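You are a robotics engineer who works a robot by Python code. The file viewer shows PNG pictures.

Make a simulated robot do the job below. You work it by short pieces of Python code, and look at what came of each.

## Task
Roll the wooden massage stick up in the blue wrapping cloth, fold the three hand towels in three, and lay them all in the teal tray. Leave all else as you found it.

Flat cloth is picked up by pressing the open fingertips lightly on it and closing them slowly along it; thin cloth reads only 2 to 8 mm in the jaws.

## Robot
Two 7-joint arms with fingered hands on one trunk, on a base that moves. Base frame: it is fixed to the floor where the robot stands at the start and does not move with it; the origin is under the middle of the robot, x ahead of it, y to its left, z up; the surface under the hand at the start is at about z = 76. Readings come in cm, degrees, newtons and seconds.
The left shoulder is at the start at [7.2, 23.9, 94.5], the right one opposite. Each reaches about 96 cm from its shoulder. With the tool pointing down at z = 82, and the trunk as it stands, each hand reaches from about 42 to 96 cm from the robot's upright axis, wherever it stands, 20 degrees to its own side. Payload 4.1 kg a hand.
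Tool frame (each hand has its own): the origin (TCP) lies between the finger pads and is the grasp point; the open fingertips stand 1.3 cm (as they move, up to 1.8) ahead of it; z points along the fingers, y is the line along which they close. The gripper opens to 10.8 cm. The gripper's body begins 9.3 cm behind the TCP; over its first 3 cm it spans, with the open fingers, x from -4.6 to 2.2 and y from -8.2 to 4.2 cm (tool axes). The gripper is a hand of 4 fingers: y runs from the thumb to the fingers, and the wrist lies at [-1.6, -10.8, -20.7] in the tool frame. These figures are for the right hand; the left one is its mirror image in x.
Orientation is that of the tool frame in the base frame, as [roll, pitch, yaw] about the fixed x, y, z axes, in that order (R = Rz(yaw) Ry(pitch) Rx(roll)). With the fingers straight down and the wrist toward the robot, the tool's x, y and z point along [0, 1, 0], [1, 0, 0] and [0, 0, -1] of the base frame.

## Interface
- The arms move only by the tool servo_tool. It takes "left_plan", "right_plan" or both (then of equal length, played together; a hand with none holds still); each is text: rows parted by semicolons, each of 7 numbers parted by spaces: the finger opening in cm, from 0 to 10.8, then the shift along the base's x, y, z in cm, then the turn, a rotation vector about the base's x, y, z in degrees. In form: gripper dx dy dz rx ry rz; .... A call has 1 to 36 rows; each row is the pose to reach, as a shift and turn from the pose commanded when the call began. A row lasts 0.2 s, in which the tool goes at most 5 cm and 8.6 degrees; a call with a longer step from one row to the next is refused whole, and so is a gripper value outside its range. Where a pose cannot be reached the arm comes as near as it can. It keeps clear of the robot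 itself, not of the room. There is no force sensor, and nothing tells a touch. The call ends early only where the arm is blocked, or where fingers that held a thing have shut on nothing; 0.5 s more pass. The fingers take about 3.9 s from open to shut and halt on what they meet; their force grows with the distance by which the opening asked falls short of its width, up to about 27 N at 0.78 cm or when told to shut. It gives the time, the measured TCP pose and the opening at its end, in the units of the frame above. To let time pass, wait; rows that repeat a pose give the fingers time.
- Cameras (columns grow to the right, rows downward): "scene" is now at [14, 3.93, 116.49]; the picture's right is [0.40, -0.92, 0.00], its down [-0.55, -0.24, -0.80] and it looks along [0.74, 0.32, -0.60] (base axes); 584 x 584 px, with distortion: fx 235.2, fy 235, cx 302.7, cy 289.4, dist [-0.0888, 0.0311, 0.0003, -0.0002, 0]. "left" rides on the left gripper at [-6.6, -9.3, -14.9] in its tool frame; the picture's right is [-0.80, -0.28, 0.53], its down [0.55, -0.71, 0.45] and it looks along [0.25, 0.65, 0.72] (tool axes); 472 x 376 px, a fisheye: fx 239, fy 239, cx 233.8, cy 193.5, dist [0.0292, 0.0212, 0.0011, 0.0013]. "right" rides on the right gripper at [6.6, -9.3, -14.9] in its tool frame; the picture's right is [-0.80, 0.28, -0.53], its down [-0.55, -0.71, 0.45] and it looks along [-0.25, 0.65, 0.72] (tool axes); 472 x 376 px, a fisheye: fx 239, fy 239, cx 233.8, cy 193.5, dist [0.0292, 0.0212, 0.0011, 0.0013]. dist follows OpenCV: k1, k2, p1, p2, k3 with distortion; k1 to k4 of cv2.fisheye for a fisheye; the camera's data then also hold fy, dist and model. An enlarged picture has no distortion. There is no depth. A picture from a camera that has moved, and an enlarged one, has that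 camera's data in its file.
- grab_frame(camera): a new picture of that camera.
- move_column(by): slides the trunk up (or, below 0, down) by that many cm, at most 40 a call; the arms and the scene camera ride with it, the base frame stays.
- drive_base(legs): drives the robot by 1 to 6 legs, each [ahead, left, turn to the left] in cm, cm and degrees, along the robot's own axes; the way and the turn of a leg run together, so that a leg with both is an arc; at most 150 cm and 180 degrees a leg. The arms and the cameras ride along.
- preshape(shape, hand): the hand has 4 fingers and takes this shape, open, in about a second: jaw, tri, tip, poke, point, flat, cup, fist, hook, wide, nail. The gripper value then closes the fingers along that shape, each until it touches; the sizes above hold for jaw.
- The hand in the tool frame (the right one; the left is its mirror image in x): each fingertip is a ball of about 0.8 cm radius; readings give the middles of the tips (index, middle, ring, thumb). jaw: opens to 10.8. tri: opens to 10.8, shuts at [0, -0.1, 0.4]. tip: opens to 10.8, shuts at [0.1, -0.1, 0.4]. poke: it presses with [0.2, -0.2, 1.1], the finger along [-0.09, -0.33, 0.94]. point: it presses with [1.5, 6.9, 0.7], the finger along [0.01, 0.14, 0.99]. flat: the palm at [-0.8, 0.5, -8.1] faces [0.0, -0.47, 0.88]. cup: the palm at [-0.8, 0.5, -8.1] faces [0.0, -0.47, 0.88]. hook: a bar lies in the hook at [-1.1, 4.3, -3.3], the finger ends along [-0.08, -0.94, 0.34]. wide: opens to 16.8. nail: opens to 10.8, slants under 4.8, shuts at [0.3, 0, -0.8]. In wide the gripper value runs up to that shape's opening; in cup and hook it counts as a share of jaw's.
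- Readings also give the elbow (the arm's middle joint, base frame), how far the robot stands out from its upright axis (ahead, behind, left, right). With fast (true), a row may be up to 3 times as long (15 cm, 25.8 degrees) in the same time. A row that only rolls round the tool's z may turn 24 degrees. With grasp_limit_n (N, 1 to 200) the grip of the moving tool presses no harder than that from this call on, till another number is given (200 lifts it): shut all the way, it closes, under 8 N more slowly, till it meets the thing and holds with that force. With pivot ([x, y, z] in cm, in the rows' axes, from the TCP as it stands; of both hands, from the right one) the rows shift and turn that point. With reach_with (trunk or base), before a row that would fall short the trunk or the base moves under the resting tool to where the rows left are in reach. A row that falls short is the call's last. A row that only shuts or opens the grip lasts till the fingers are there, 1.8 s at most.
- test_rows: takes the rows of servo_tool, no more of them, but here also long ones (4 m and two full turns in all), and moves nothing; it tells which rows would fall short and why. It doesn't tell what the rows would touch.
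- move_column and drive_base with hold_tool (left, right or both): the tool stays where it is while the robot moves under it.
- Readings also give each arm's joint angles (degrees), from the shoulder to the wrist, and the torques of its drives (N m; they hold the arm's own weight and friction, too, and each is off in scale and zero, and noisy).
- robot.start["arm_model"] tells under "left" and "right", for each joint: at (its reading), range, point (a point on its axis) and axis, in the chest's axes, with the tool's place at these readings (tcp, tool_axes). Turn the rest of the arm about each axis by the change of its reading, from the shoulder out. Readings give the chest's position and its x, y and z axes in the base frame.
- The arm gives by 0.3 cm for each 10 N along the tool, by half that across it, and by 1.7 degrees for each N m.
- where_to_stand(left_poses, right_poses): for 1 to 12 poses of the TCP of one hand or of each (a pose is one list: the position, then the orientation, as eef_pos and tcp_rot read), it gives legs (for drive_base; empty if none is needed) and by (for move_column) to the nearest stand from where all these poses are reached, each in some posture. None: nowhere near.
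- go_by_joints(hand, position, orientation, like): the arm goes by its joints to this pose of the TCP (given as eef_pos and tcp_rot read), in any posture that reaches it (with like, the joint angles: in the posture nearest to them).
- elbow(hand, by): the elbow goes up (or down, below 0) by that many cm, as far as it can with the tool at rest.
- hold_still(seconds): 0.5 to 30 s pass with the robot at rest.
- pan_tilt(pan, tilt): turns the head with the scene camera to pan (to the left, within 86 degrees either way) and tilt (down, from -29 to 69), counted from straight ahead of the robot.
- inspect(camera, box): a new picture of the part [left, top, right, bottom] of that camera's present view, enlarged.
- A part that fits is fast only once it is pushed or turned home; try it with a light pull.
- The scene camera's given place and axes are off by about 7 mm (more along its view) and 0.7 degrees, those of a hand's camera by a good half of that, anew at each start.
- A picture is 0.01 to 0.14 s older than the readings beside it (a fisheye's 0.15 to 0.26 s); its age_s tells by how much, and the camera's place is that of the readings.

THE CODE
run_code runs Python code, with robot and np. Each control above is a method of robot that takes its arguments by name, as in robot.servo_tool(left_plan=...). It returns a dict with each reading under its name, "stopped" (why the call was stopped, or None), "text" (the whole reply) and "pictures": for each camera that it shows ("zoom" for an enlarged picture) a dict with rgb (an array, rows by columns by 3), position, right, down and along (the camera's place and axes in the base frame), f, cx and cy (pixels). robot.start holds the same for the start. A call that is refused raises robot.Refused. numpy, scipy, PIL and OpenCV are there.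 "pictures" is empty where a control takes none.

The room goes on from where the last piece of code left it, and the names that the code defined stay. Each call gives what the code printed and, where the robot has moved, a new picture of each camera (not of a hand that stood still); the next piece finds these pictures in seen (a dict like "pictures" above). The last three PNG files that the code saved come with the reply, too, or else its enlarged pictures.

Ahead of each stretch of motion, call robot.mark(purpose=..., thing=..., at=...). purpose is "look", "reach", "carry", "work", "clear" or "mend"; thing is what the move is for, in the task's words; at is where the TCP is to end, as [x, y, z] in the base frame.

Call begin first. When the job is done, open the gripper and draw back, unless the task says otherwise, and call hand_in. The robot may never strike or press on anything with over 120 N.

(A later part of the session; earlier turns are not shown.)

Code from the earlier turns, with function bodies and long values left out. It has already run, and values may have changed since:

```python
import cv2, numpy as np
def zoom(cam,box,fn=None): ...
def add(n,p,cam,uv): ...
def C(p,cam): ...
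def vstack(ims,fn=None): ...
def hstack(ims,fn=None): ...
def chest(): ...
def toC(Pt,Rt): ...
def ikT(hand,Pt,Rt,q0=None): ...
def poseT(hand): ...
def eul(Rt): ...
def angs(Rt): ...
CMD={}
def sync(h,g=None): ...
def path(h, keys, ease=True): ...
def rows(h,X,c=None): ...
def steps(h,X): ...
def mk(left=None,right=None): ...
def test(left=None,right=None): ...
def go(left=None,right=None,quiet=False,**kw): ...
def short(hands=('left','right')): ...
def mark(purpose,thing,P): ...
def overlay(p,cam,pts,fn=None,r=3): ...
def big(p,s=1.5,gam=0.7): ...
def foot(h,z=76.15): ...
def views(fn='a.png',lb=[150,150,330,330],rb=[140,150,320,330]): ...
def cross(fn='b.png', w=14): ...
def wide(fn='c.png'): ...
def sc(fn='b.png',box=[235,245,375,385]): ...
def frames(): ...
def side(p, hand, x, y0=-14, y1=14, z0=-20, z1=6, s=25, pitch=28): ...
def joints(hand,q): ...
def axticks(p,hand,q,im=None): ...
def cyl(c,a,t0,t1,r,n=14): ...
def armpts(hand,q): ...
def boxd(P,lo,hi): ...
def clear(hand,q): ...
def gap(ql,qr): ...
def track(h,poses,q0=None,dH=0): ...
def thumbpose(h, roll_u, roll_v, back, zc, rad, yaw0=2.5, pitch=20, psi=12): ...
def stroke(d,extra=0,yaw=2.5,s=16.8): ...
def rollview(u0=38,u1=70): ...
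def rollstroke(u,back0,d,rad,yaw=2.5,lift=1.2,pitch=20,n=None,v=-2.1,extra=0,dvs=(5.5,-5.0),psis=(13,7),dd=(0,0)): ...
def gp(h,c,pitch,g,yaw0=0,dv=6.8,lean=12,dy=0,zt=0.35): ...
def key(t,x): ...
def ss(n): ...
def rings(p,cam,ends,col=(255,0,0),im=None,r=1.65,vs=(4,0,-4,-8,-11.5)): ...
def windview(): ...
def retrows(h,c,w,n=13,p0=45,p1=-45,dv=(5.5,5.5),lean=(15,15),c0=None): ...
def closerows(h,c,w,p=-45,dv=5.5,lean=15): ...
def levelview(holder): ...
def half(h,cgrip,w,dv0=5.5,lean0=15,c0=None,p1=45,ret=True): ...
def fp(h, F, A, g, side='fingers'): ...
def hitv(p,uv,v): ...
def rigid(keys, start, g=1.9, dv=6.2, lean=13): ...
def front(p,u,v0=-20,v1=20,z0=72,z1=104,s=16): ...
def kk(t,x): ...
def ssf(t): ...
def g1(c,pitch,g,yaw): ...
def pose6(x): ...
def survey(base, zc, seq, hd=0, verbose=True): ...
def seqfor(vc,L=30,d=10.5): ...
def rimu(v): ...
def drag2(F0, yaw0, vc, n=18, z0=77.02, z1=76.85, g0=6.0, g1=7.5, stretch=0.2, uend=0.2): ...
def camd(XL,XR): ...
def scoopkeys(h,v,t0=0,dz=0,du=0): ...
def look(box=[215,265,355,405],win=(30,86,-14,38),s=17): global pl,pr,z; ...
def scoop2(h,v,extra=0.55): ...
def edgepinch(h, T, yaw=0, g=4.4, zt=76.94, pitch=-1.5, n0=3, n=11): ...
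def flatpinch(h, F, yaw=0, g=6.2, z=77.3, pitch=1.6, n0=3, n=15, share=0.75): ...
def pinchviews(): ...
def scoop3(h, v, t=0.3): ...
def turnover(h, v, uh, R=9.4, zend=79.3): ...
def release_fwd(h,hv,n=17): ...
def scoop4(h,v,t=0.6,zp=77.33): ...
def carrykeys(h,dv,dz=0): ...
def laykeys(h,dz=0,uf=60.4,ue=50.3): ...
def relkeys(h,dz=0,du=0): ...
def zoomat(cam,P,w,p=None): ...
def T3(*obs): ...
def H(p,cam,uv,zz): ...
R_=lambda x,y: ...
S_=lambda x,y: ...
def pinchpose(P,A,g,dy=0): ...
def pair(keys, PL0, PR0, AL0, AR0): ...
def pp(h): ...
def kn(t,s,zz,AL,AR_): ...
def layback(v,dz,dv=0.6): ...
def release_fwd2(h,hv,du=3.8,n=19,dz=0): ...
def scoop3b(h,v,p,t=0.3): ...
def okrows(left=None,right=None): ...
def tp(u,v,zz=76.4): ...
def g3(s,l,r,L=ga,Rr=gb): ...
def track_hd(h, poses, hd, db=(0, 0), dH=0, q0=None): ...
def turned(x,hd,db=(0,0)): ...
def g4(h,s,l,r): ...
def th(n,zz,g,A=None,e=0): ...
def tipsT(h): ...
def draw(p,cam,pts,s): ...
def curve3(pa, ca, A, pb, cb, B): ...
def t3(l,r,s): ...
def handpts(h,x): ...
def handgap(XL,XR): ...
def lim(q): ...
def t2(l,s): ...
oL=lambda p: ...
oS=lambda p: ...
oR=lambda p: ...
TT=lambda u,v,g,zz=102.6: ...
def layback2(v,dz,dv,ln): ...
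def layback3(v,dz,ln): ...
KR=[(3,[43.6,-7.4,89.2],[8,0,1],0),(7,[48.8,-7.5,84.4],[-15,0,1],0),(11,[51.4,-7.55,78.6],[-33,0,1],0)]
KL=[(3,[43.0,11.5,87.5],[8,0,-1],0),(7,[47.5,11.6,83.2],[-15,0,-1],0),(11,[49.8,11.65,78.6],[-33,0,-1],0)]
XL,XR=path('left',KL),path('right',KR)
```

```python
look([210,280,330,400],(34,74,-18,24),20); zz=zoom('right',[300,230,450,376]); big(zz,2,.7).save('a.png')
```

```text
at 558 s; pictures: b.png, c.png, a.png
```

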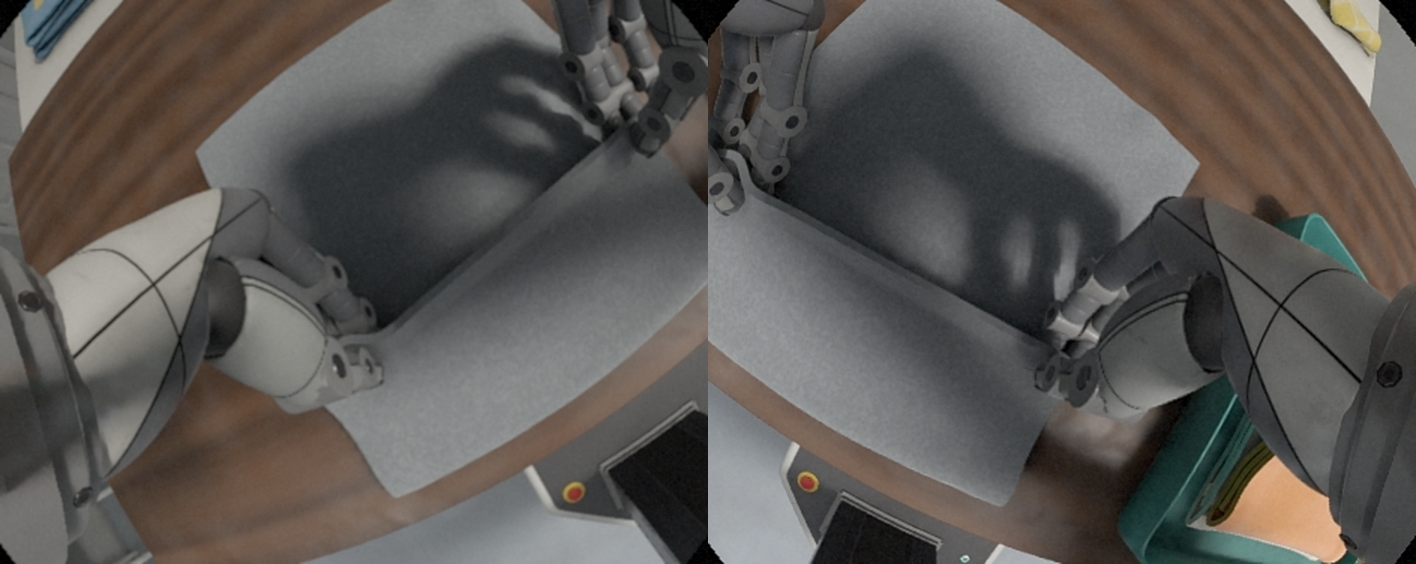

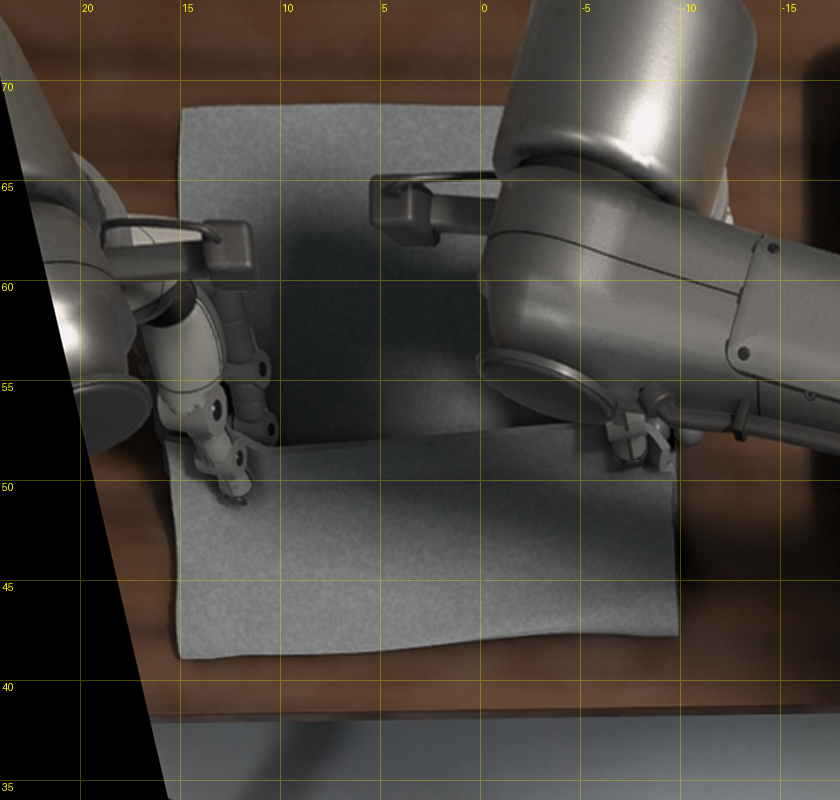

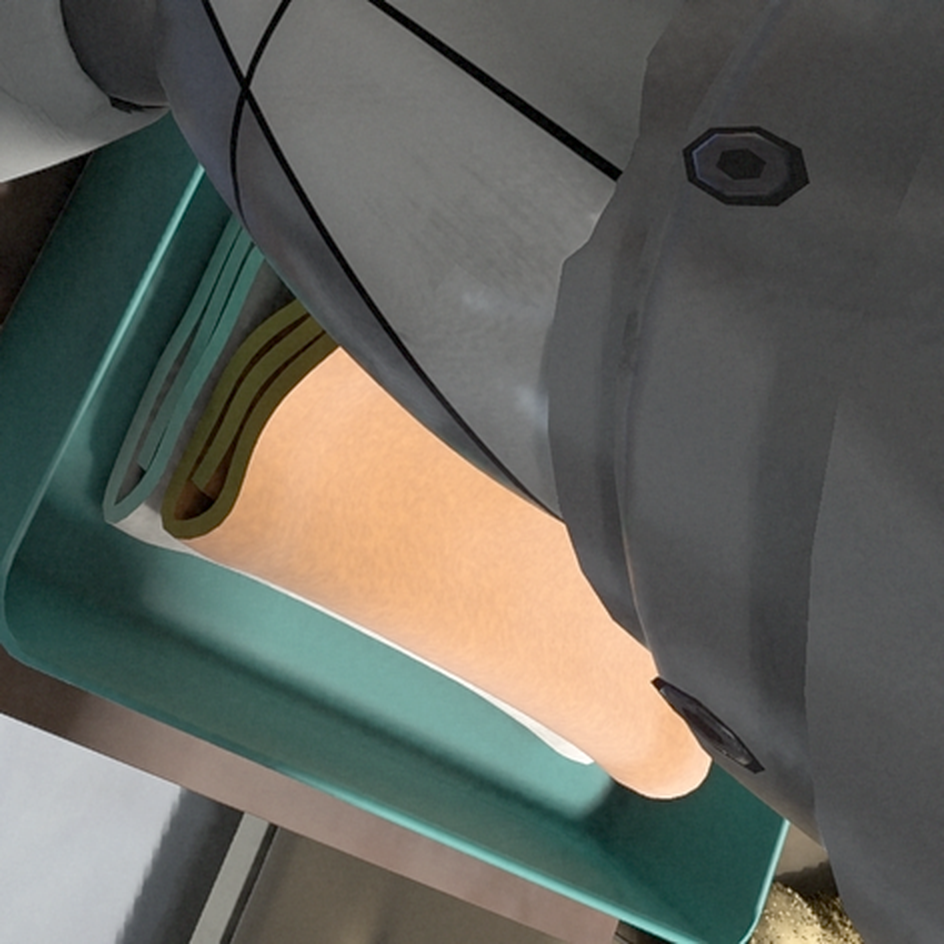

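```python
def release_fwd3(h,hv,du0=0,du=3.6,n=21,dz=0):
    c=CMD[h].copy(); b=c[:3]+[du0,0,0]
    return [(3,b,None,0),(5,b+[0.1,0,-0.05],None,1.2),(7,b+[0.7,0,0],None,2.3),(11,b+[du,0,0.7],[-28,c[4],0],4.0),(15,[b[0]+du*0.55,(c[1]+hv[1])/2,84.5+dz],[-12,c[4],0],5.8),kk(n,hv)]
hvL=fp('left',[45.3,12.2,83.5],[16,0,0],7.2); hvR=fp('right',[45.3,-7.2,83.5],[16,0,0],7.2)
KL=release_fwd3('left',hvL,du0=1.8); KR=release_fwd3('right',hvR,du0=-0.1)
XL,XR=path('left',KL),path('right',KR)
print(camd(XL,XR))
if okrows(XL,XR):
    mark('work','grey hand towel',XL[2,:3]); go(XL[:3],XR[:3],quiet=True)
    mark('clear','grey hand towel',hvR[:3]); go(XL[3:],XR[3:])
```

```text
[6.7 6.6 6.6 6.6 6.6 6.6 6.6 6.5 6.3 6.1 6.  6.  6.  6.1 6.1 6.1 6.1 6.2 6.2 6.2 6.2]
t 564.0 left P [40.9  12.22 82.62] A [15.7 -0.3 -0.2] err [-0.06  0.02 -0.04] w 7.21 cmd 7.2 q [-14  54 -60 114 -51 -51 102] tq [ 0.28  9.91  2.71  8.02 -1.2  -0.01  0.03]
     tool tips [[-0.92, 4.44, 0.47], [0.92, 4.33, 0.46], [2.79, 4.36, 0.08], [0.52, -4.32, 0.35]] tip z [82.57 82.55 82.91 80.31]
t 564.0 right P [40.92 -7.2  82.7 ] A [16.2 -0.2  0. ] err [-0.04 -0.    0.04] w 7.26 cmd 7.2 q [ 19  11 -98  97 -36 -95 103] tq [ 6.81 -5.36  4.22  8.17 -1.47 -0.19  0.09]
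     tool tips [[0.85, 4.29, 0.41], [-1.03, 4.42, 0.52], [-2.82, 4.31, 0.04], [-0.51, -4.37, 0.3]] tip z [82.7  82.63 83.06 80.39]
at 564 s; pictures: scene, right, left
```

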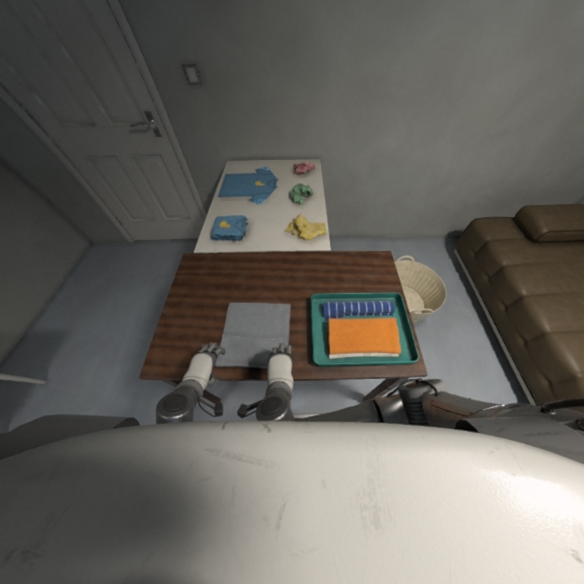

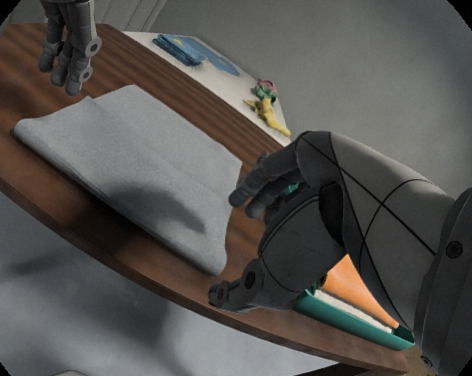

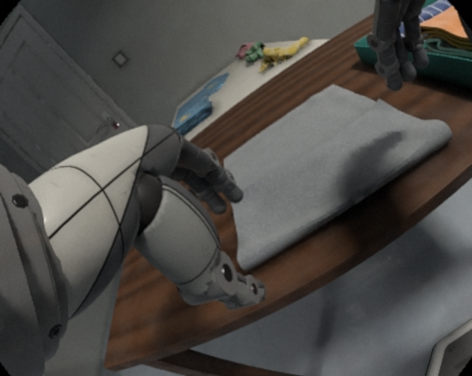

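```python
look([210,280,330,400],(34,74,-18,24),20)
```

```text
at 564 s; pictures: b.png, c.png
```

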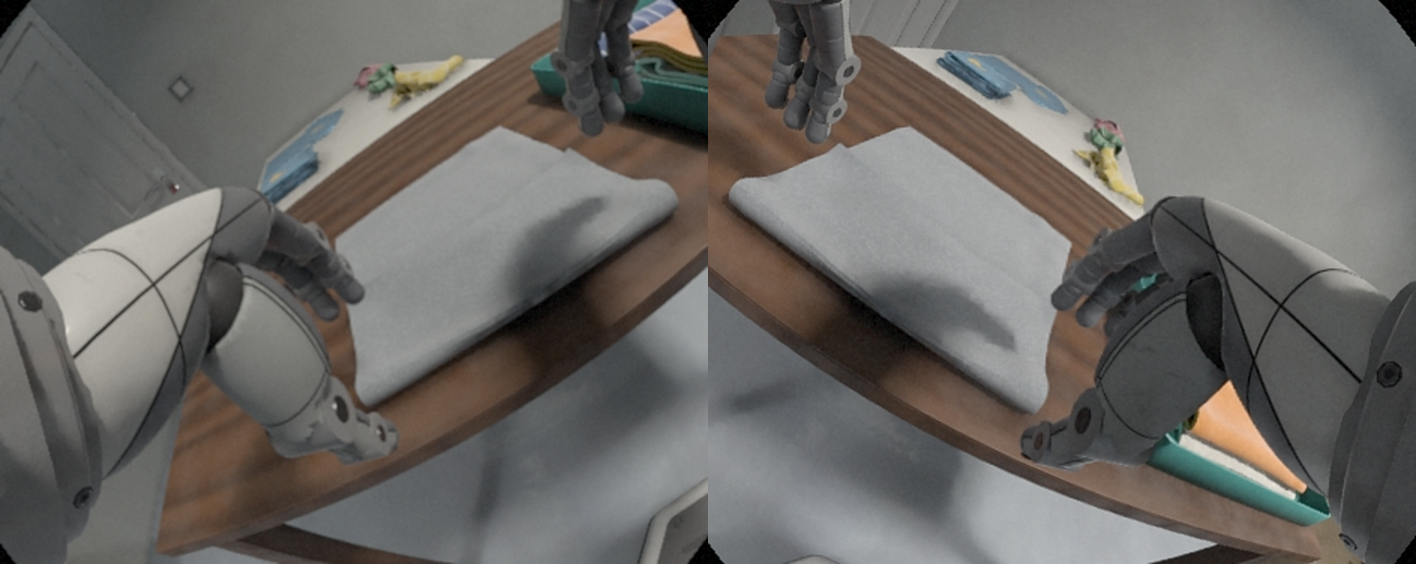

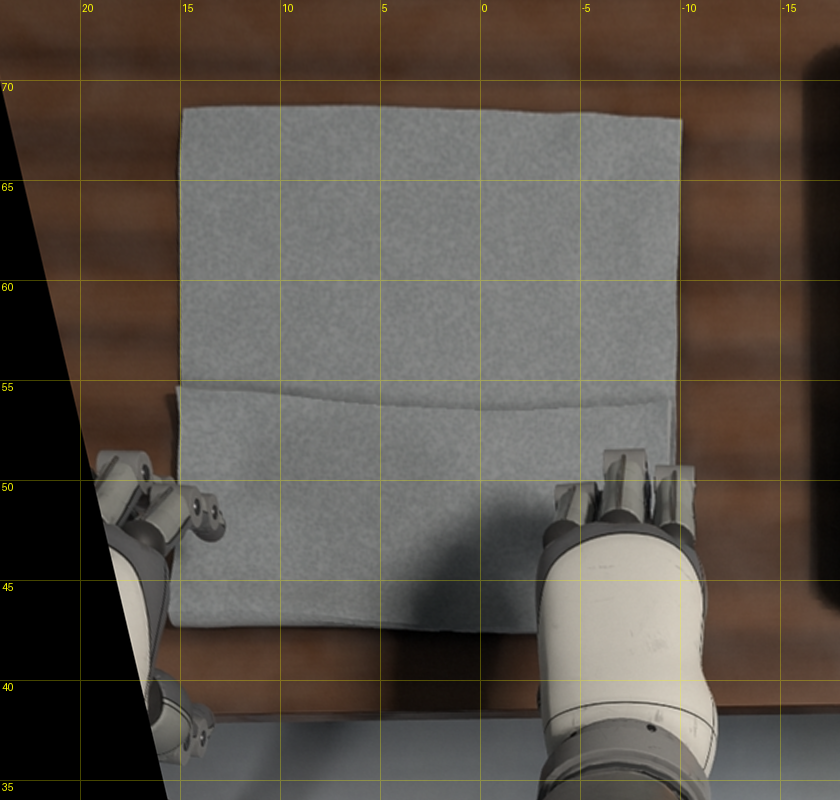

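```python
F0={'left':(45.8,12.25),'right':(45.4,-7.15)}; yaw0={'left':0,'right':0}
D=drag2(F0,yaw0,-0.9,n=11,z0=77.3,z1=77.05,g0=7.6,g1=7.5,stretch=0,uend=0.1)
X={}
for h in D:
    x=fp(h,[*F0[h],77.3],[0,yaw0[h],0],7.6)
    X[h]=np.vstack([path(h,[kk(3,fp(h,[*F0[h],78.6],[1,0,0],7.5)),kk(5,x)]),D[h]])
    print(h,X[h][4:,3].round())
print(camd(X['left'],X['right']))
if okrows(X['left'],X['right']):
    mark('reach','grey hand towel',X['right'][4,:3]); go(X['left'][:5],X['right'][:5])
    mark('work','grey hand towel',X['right'][-1,:3]); go(X['left'][5:],X['right'][5:])
```

```text
left [ 0.  6. 13. 20. 26. 32. 38. 38. 38. 38. 38. 38.]
right [ 0.  6. 13. 20. 26. 32. 38. 38. 38. 38. 38. 38.]
[6.2 6.2 6.2 6.2 6.2 6.2 6.2 6.2 6.2 6.2 6.2 6.2 6.2 6.2 6.2 6.2]
t 565.5 left P [41.11 12.23 77.82] A [ 0.5 -0.1 -0.2] err [-0.09 -0.02  0.13] w 7.7 cmd 7.6 q [ -5  53 -65 112 -27 -53  90] tq [ 1.58  9.13  2.59  5.89 -0.77  0.19  0.05]
     tool tips [[-0.84, 4.54, 0.44], [0.91, 4.46, 0.4], [2.79, 4.64, -0.01], [0.55, -4.47, 0.31]] tip z [76.62 76.66 77.06 76.67]
t 565.5 right P [40.73 -7.18 77.86] A [ 0.2  0.2 -0.2] err [-0.07 -0.03  0.17] w 7.74 cmd 7.6 q [ 19  11 -92  95 -20 -87  98] tq [ 7.61 -3.55  3.69  6.87 -0.96  0.09  0.12]
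     tool tips [[0.95, 4.52, 0.44], [-1.02, 4.49, 0.36], [-2.8, 4.62, -0.09], [-0.45, -4.51, 0.29]] tip z [76.63 76.72 77.18 76.76]
t 568.2 left P [34.81  8.86 74.72] A [38.4 -0.1 -0.2] err [-0.06  0.06  0.16] w 7.33 cmd 7.5 q [ -18   40  -62   81 -101  -61  142] tq [-4.81  6.75 -0.08  3.96 -0.13  0.3  -0.04]
     tool tips [[-0.86, 4.6, 0.42], [1.01, 4.72, 0.43], [2.75, 4.46, -0.02], [0.38, -4.23, 0.27]] tip z [76.45 76.51 76.7  71.08]
t 568.2 right P [ 35.09 -10.54  74.76] A [38.5  0.2 -0.1] err [-0.04  0.06  0.2 ] w 7.29 cmd 7.5 q [  11    8 -110   67  -60  -97  128] tq [ 1.67 -3.7   1.89  6.2  -0.45 -0.06  0.18]
     tool tips [[0.95, 4.52, 0.44], [-0.94, 4.72, 0.34], [-2.82, 4.21, -0.04], [-0.4, -4.27, 0.32]] tip z [76.43 76.63 76.62 71.05]
at 568 s; pictures: scene, right, left
```

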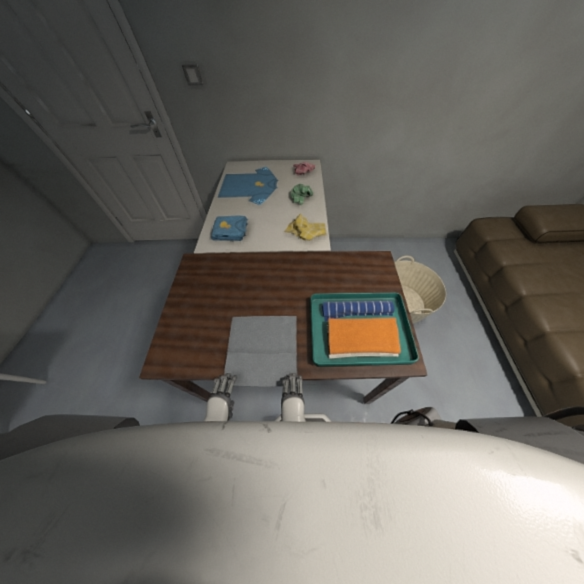

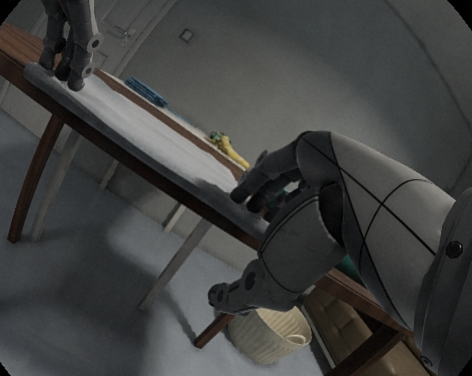

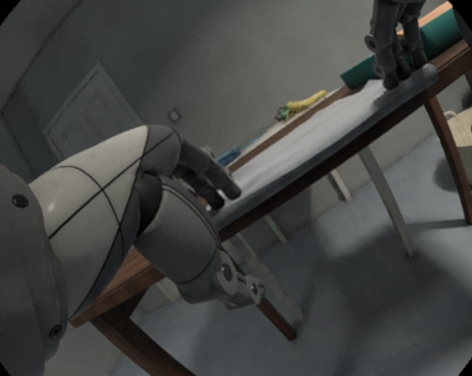

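```python
look([210,285,335,410],(30,70,-20,22),20); z1=zoom('right',[10,40,120,140]); z2=zoom('left',[355,40,455,130]); hstack([big(z1,1.3,.7),big(z2,1.3,.7)],'a.png')
KL=scoop3('left',CMD['left'][1]); KR=scoop3('right',CMD['right'][1]); print(okrows(KL,KR),CMD)
```

```text
True {'left': array([34.87,  8.8 , 74.56, 38.  ,  0.  ,  0.  ,  7.5 ]), 'right': array([ 35.14, -10.6 ,  74.56,  38.  ,   0.  ,   0.  ,   7.5 ])}
at 568 s; pictures: scene, b.png, c.png, a.png
```

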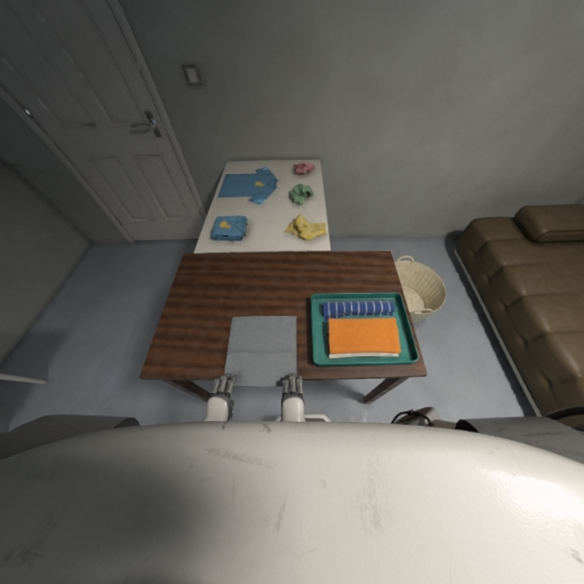

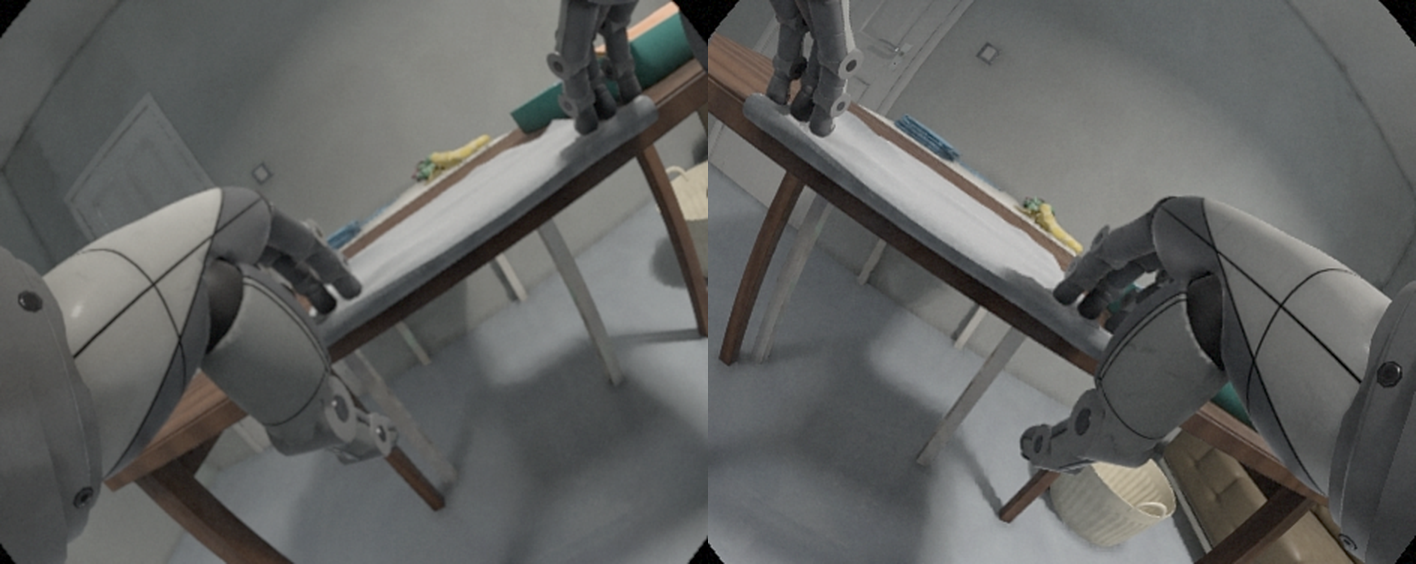

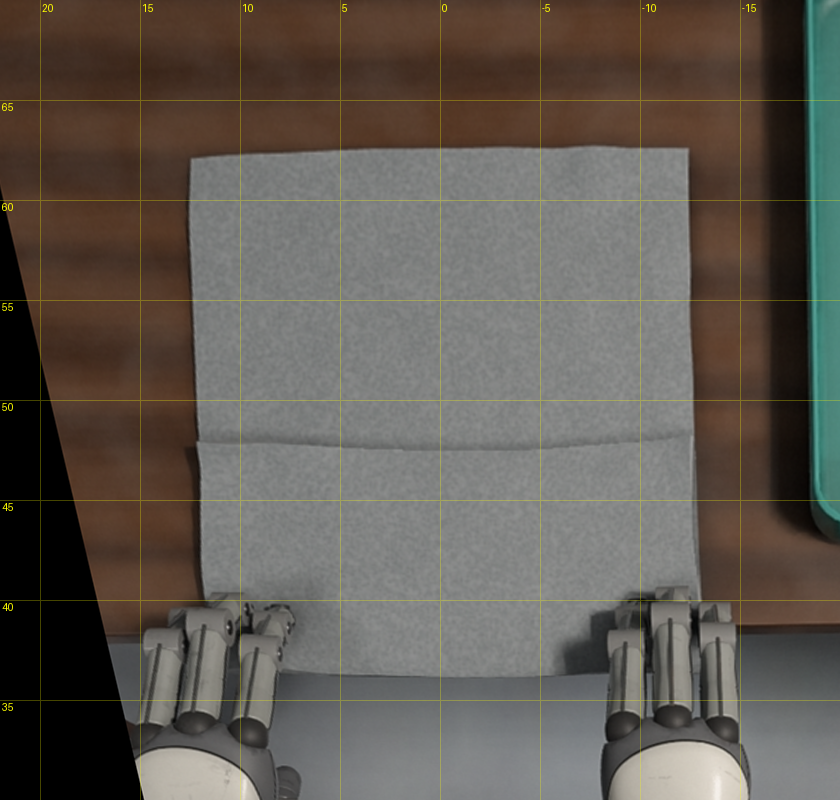

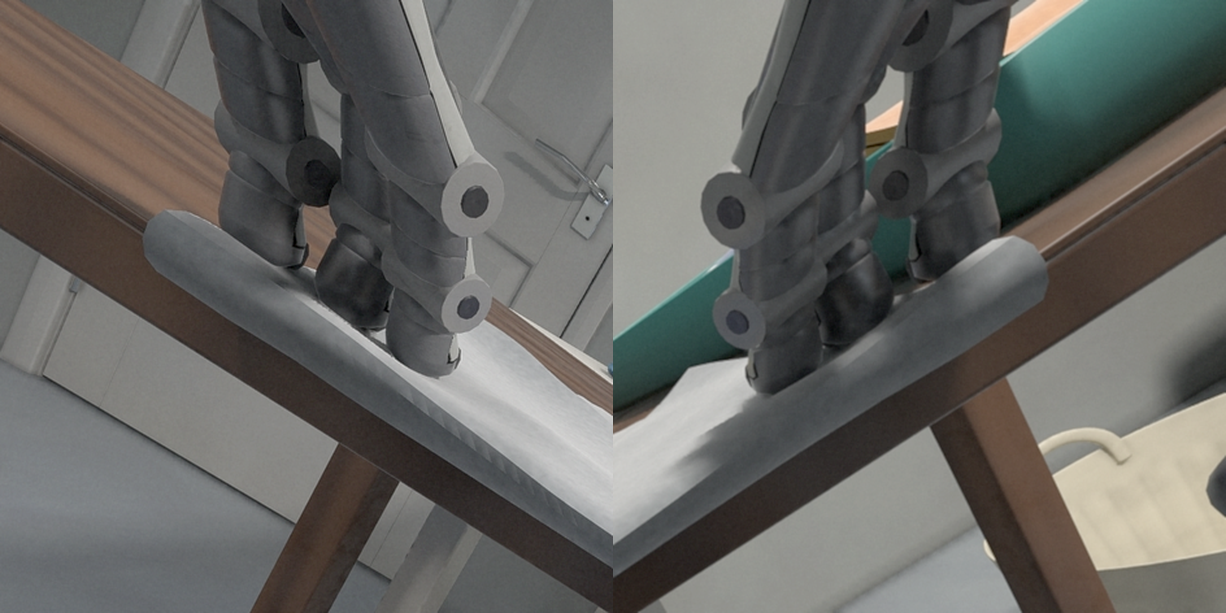

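```python
KL=scoop4('left',8.8,t=0.35,zp=77.05); KR=scoop4('right',-10.6,t=0.35,zp=77.05)
if okrows(KL,KR):
    mark('reach','grey hand towel',KR[-1][1]); go(KL,KR,grasp_limit_n=10)
```

```text
t 573.3 left P [37.28  8.75 77.1 ] A [62.5 -0.2 -0.1] err [-0.14 -0.05  0.16] w 0.0 cmd 0.0 q [ -12   32  -63   63 -116  -84  156] tq [-2.97  6.37  0.39  2.61  0.24  0.23  0.03]
     tool tips [[-0.96, 0.6, 0.43], [1.02, 0.7, 0.58], [2.84, 0.19, 0.09], [0.03, -1.23, 0.44]] tip z [76.64 76.65 76.42 75.01]
t 573.3 right P [ 37.57 -10.61  77.12] A [62.4  0.1  0.1] err [-0.12 -0.01  0.18] w 0.0 cmd 0.0 q [   6    1 -104   43  -81 -103  139] tq [ 1.97 -4.43  1.68  4.87 -0.14 -0.21  0.02]
     tool tips [[0.97, 0.5, 0.53], [-0.88, 0.68, 0.67], [-2.79, 0.11, 0.11], [0.0, -1.16, 0.36]] tip z [76.52 76.61 76.36 75.13]
at 573 s; pictures: scene, right, left
```

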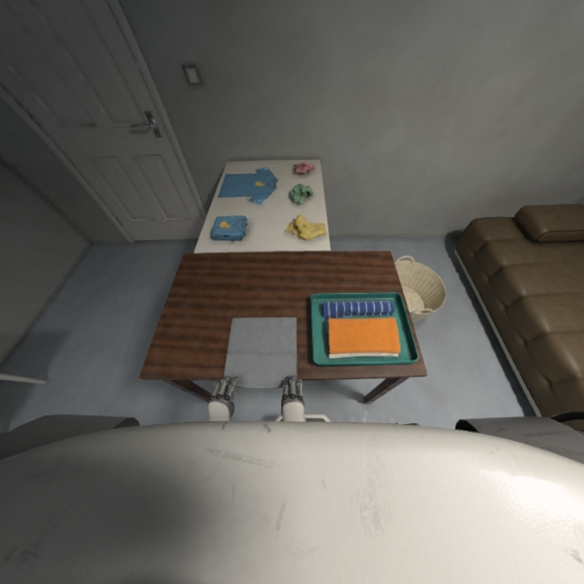

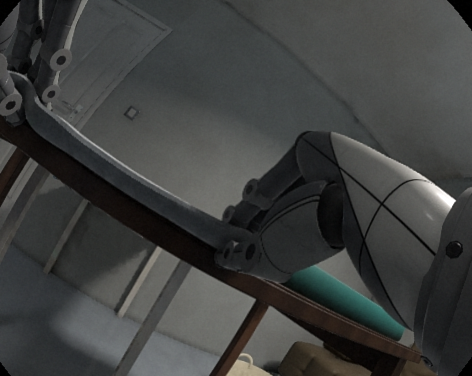

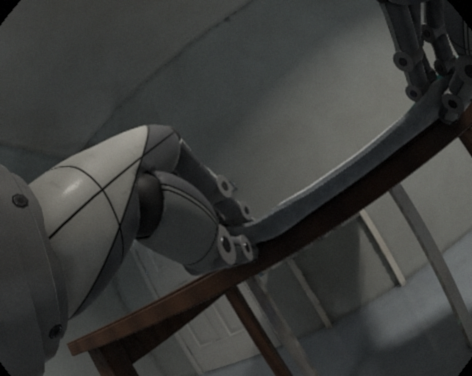

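```python
look([210,285,335,410],(30,70,-20,22),20); pinchviews(); print(pp('left'),pp('right'))
```

```text
[37.73  8.8  76.77] [ 38.   -10.6   76.77]
at 573 s; pictures: b.png, c.png, a.png
```

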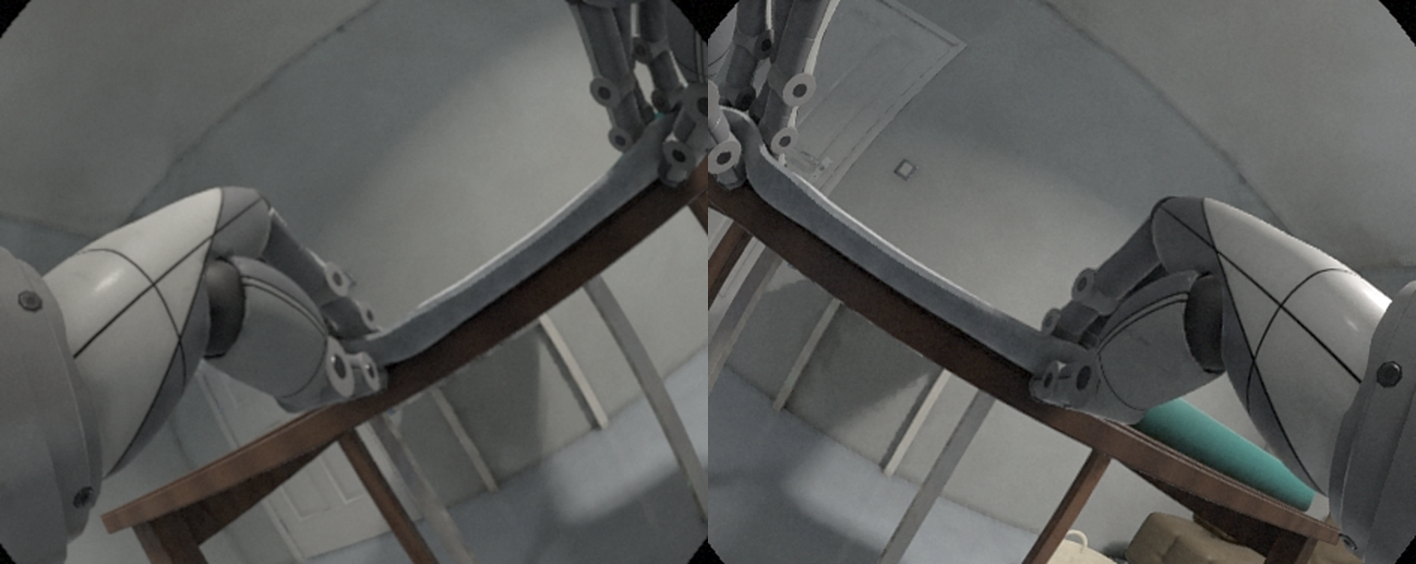

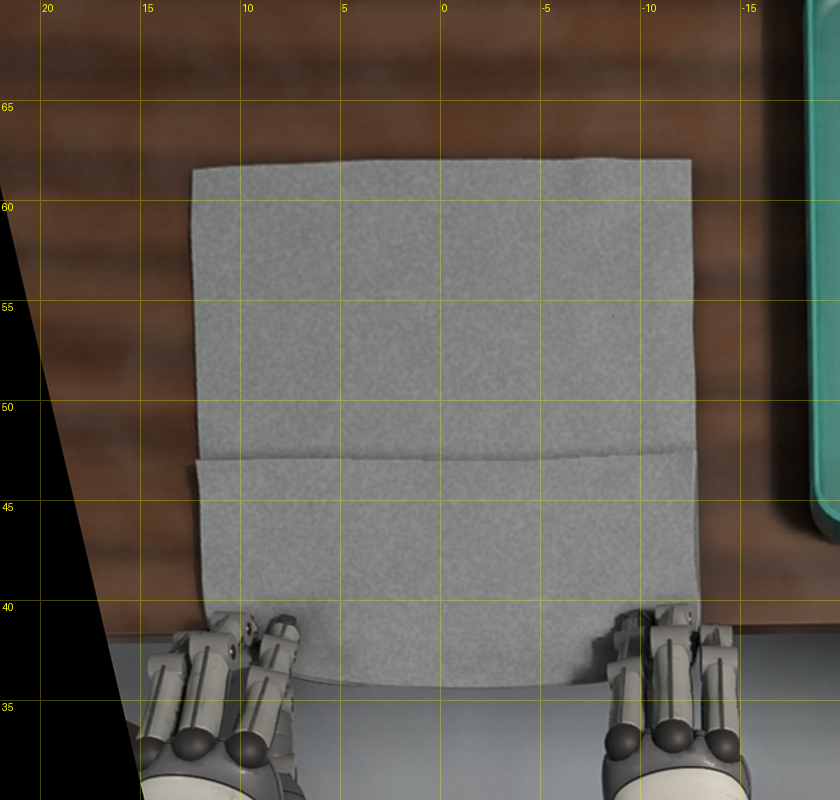

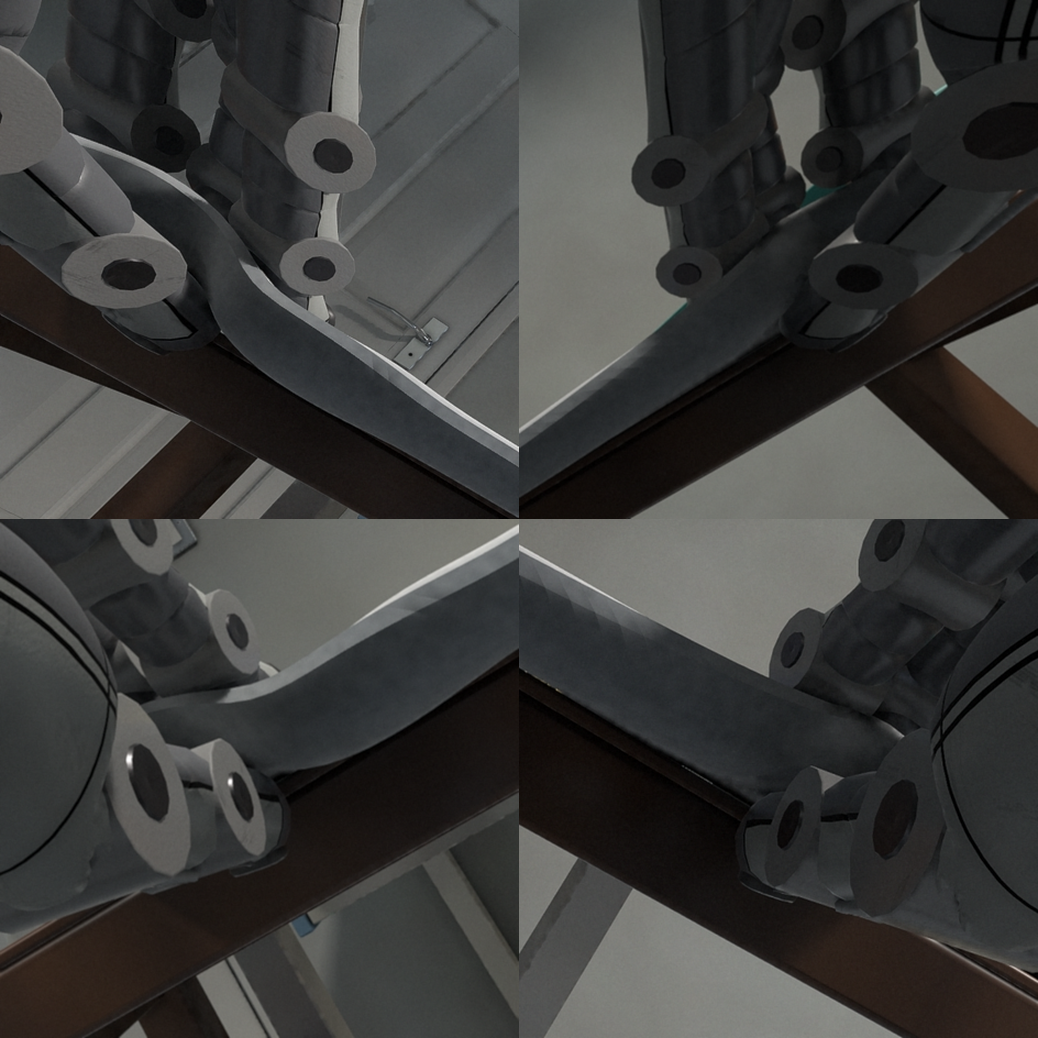

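```python
K={}
for h,v in (('left',9.0),('right',-10.5)):
    c=CMD[h]
    K[h]=[(3,[c[0]+0.3,c[1],81.0],[51,0,0],0),(8,[41.0,v,88.8],[20,0,0],0)]
if okrows(K['left'],K['right']):
    mark('work','grey hand towel',K['right'][-1][1])
    go(K['left'],K['right'])
```

```text
t 575.8 left P [40.86  9.   88.78] A [20.3 -0.1  0. ] err [-0.14  0.   -0.02] w 0.0 cmd 0.0 q [-18  50 -56 123 -53 -55  91] tq [-0.97  8.06  2.86  8.02 -1.54 -0.01  0.06]
     tool tips [[-0.79, 0.38, 0.54], [0.93, 0.45, 0.44], [2.83, 0.01, -0.04], [0.05, -1.39, 0.54]] tip z [87.61 87.72 88.02 86.99]
t 575.8 right P [ 40.9  -10.5   88.89] A [20.   0.1 -0.1] err [-0.1  -0.    0.09] w 0.0 cmd 0.0 q [  7  15 -87 108 -49 -91  87] tq [ 4.68 -3.92  2.7   8.96 -1.64 -0.15  0.15]
     tool tips [[0.97, 0.4, 0.47], [-0.99, 0.59, 0.54], [-2.83, -0.06, 0.17], [-0.02, -1.27, 0.53]] tip z [87.78 87.79 87.91 87.16]
at 576 s; pictures: scene, right, left
```

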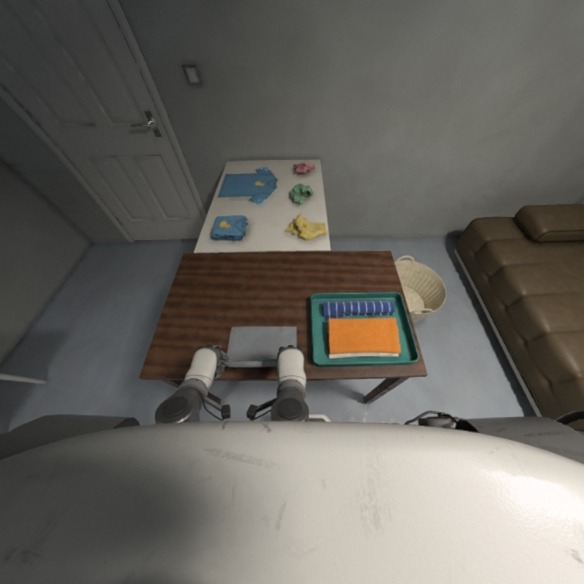

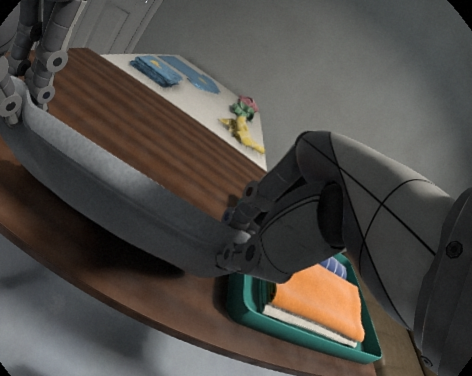

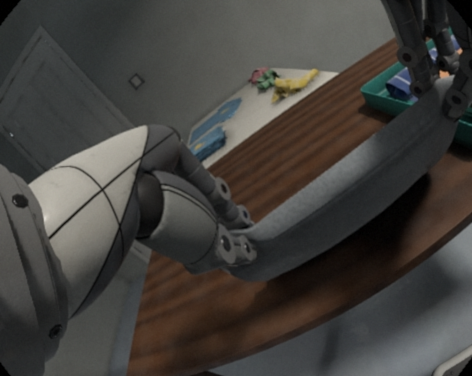

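```python
look([210,285,335,410],(30,70,-20,22),20); zz=zoom('left',[365,40,465,140]); z2=zoom('right',[215,255,345,376]); hstack([big(zz,1.6,.7),big(z2,1.6,.7)],'a.png')
```

```text
at 576 s; pictures: b.png, c.png, a.png
```

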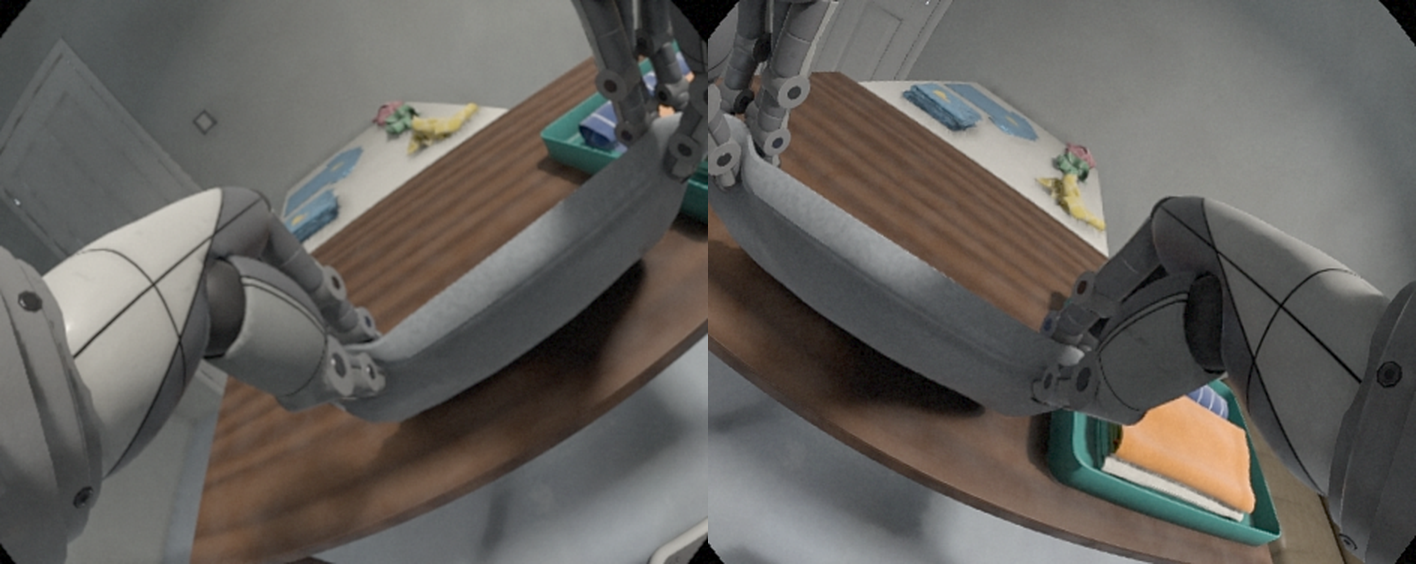

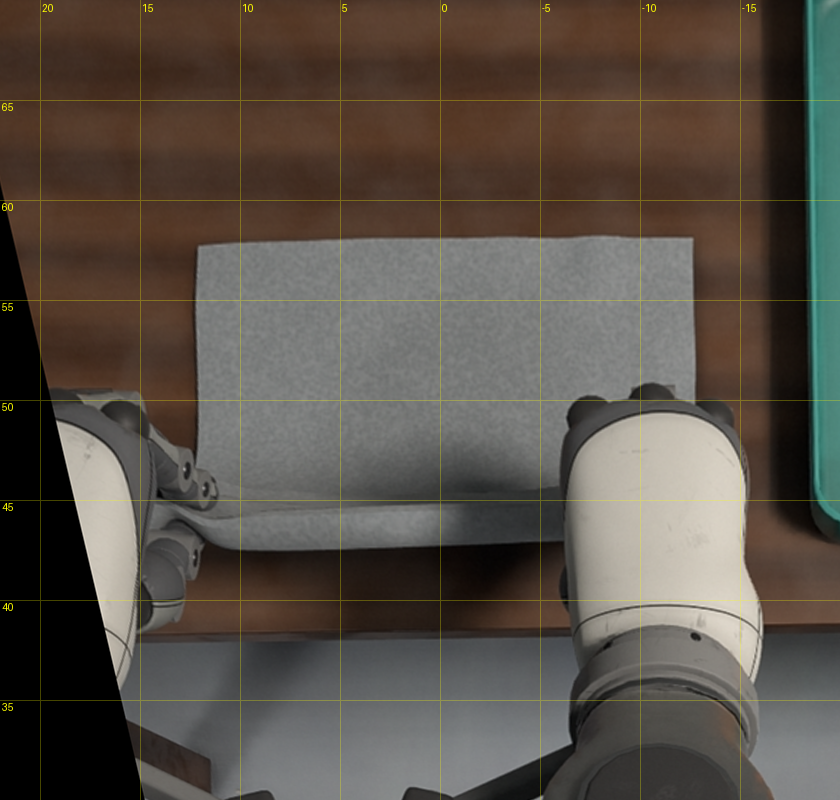

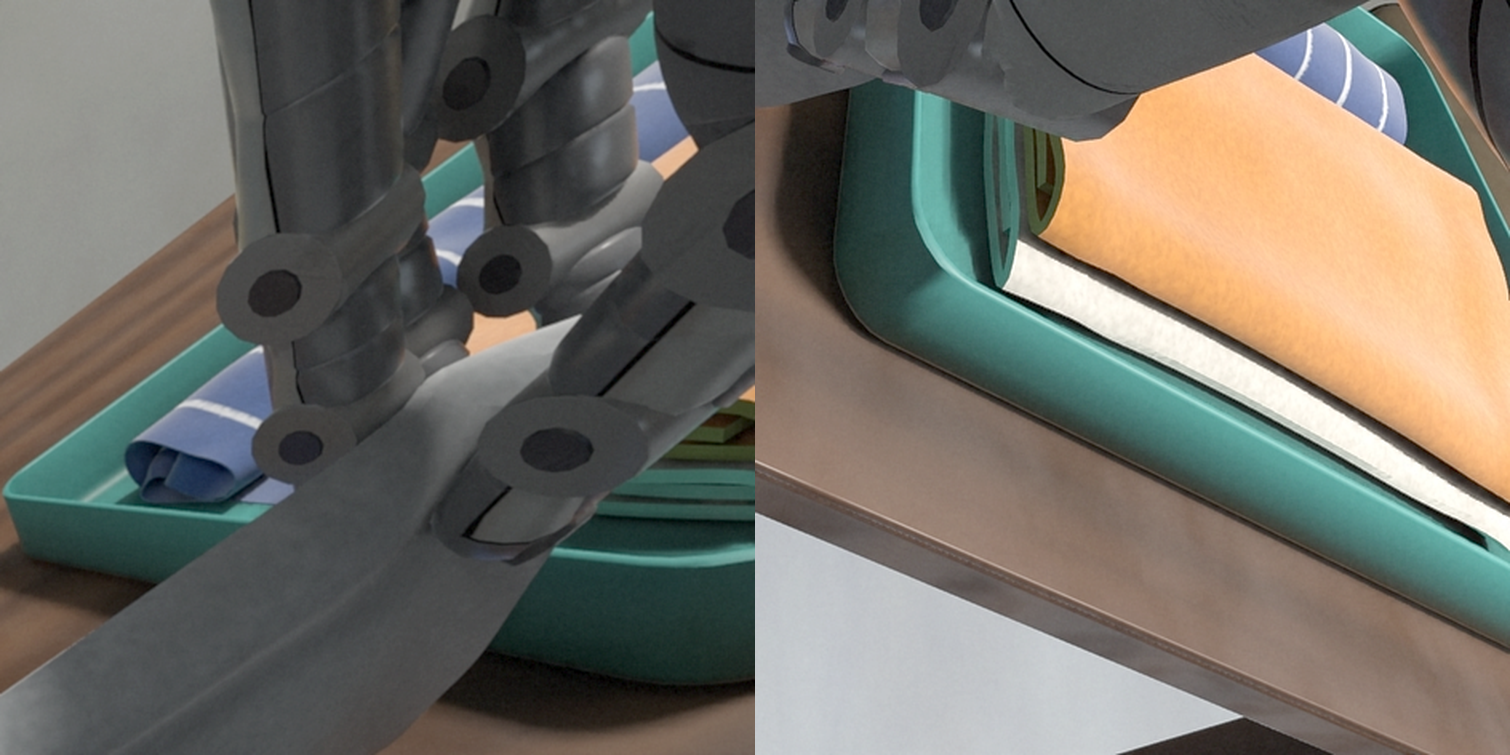

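```python
KL=turnover('left',9.1,57.9-12.15,R=9.5); KR=turnover('right',-10.35,58.15-12.15,R=9.5)
XL,XR=path('left',KL),path('right',KR)
for h,x in (('left',XL),('right',XR)):
    tr=track(h,[(y[:3],y[3:6]) for y in x]); print(h,min(t[2]['tray'] for t in tr))
if okrows(XL,XR):
    mark('work','grey hand towel',KR[-1][1])
    go(XL,XR)
```

```text
left 27.8
right 16.1
t 579.6 left P [54.57  9.14 79.26] A [-32.6   0.1  -0.3] err [-0.08  0.04 -0.04] w 0.0 cmd 0.0 q [ 24  42 -58 100  39 -75  56] tq [14.34  8.89  6.02  5.24 -1.27  0.04 -0.06]
     tool tips [[-0.84, 0.18, 0.45], [0.92, 0.19, 0.45], [2.83, 0.01, -0.04], [0.01, -1.5, 0.48]] tip z [77.99 77.97 78.47 78.86]
t 579.6 right P [ 54.85 -10.34  79.31] A [-32.7  -0.    0. ] err [-0.05  0.01  0.01] w 0.0 cmd 0.0 q [ 27   4 -55  80  20 -89  60] tq [15.17 -3.74  4.81  7.48 -1.14  0.    0.02]
     tool tips [[1.02, 0.26, 0.45], [-1.04, 0.52, 0.62], [-2.83, -0.06, 0.17], [-0.02, -1.27, 0.53]] tip z [77.99 77.71 78.4  78.75]
at 580 s; pictures: scene, right, left
```

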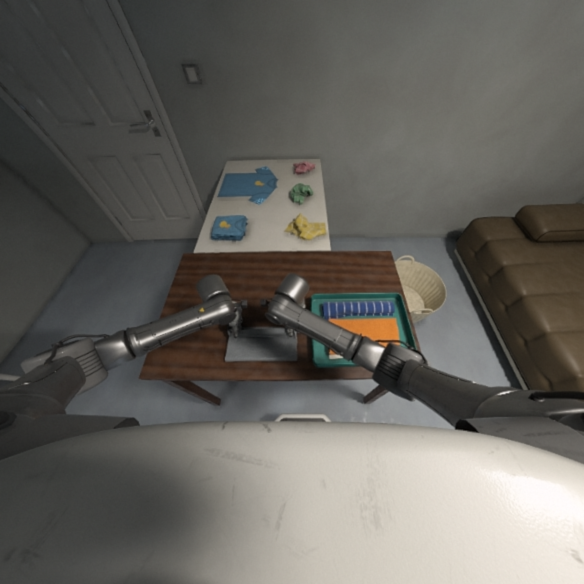

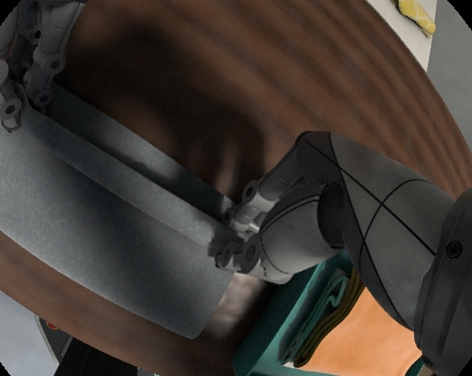

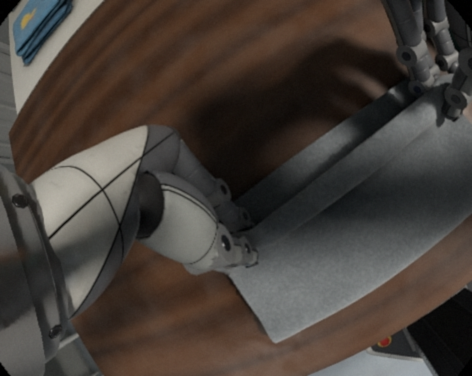

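```python
look([210,285,335,410],(30,70,-20,22),20)
```

```text
at 580 s; pictures: b.png, c.png
```

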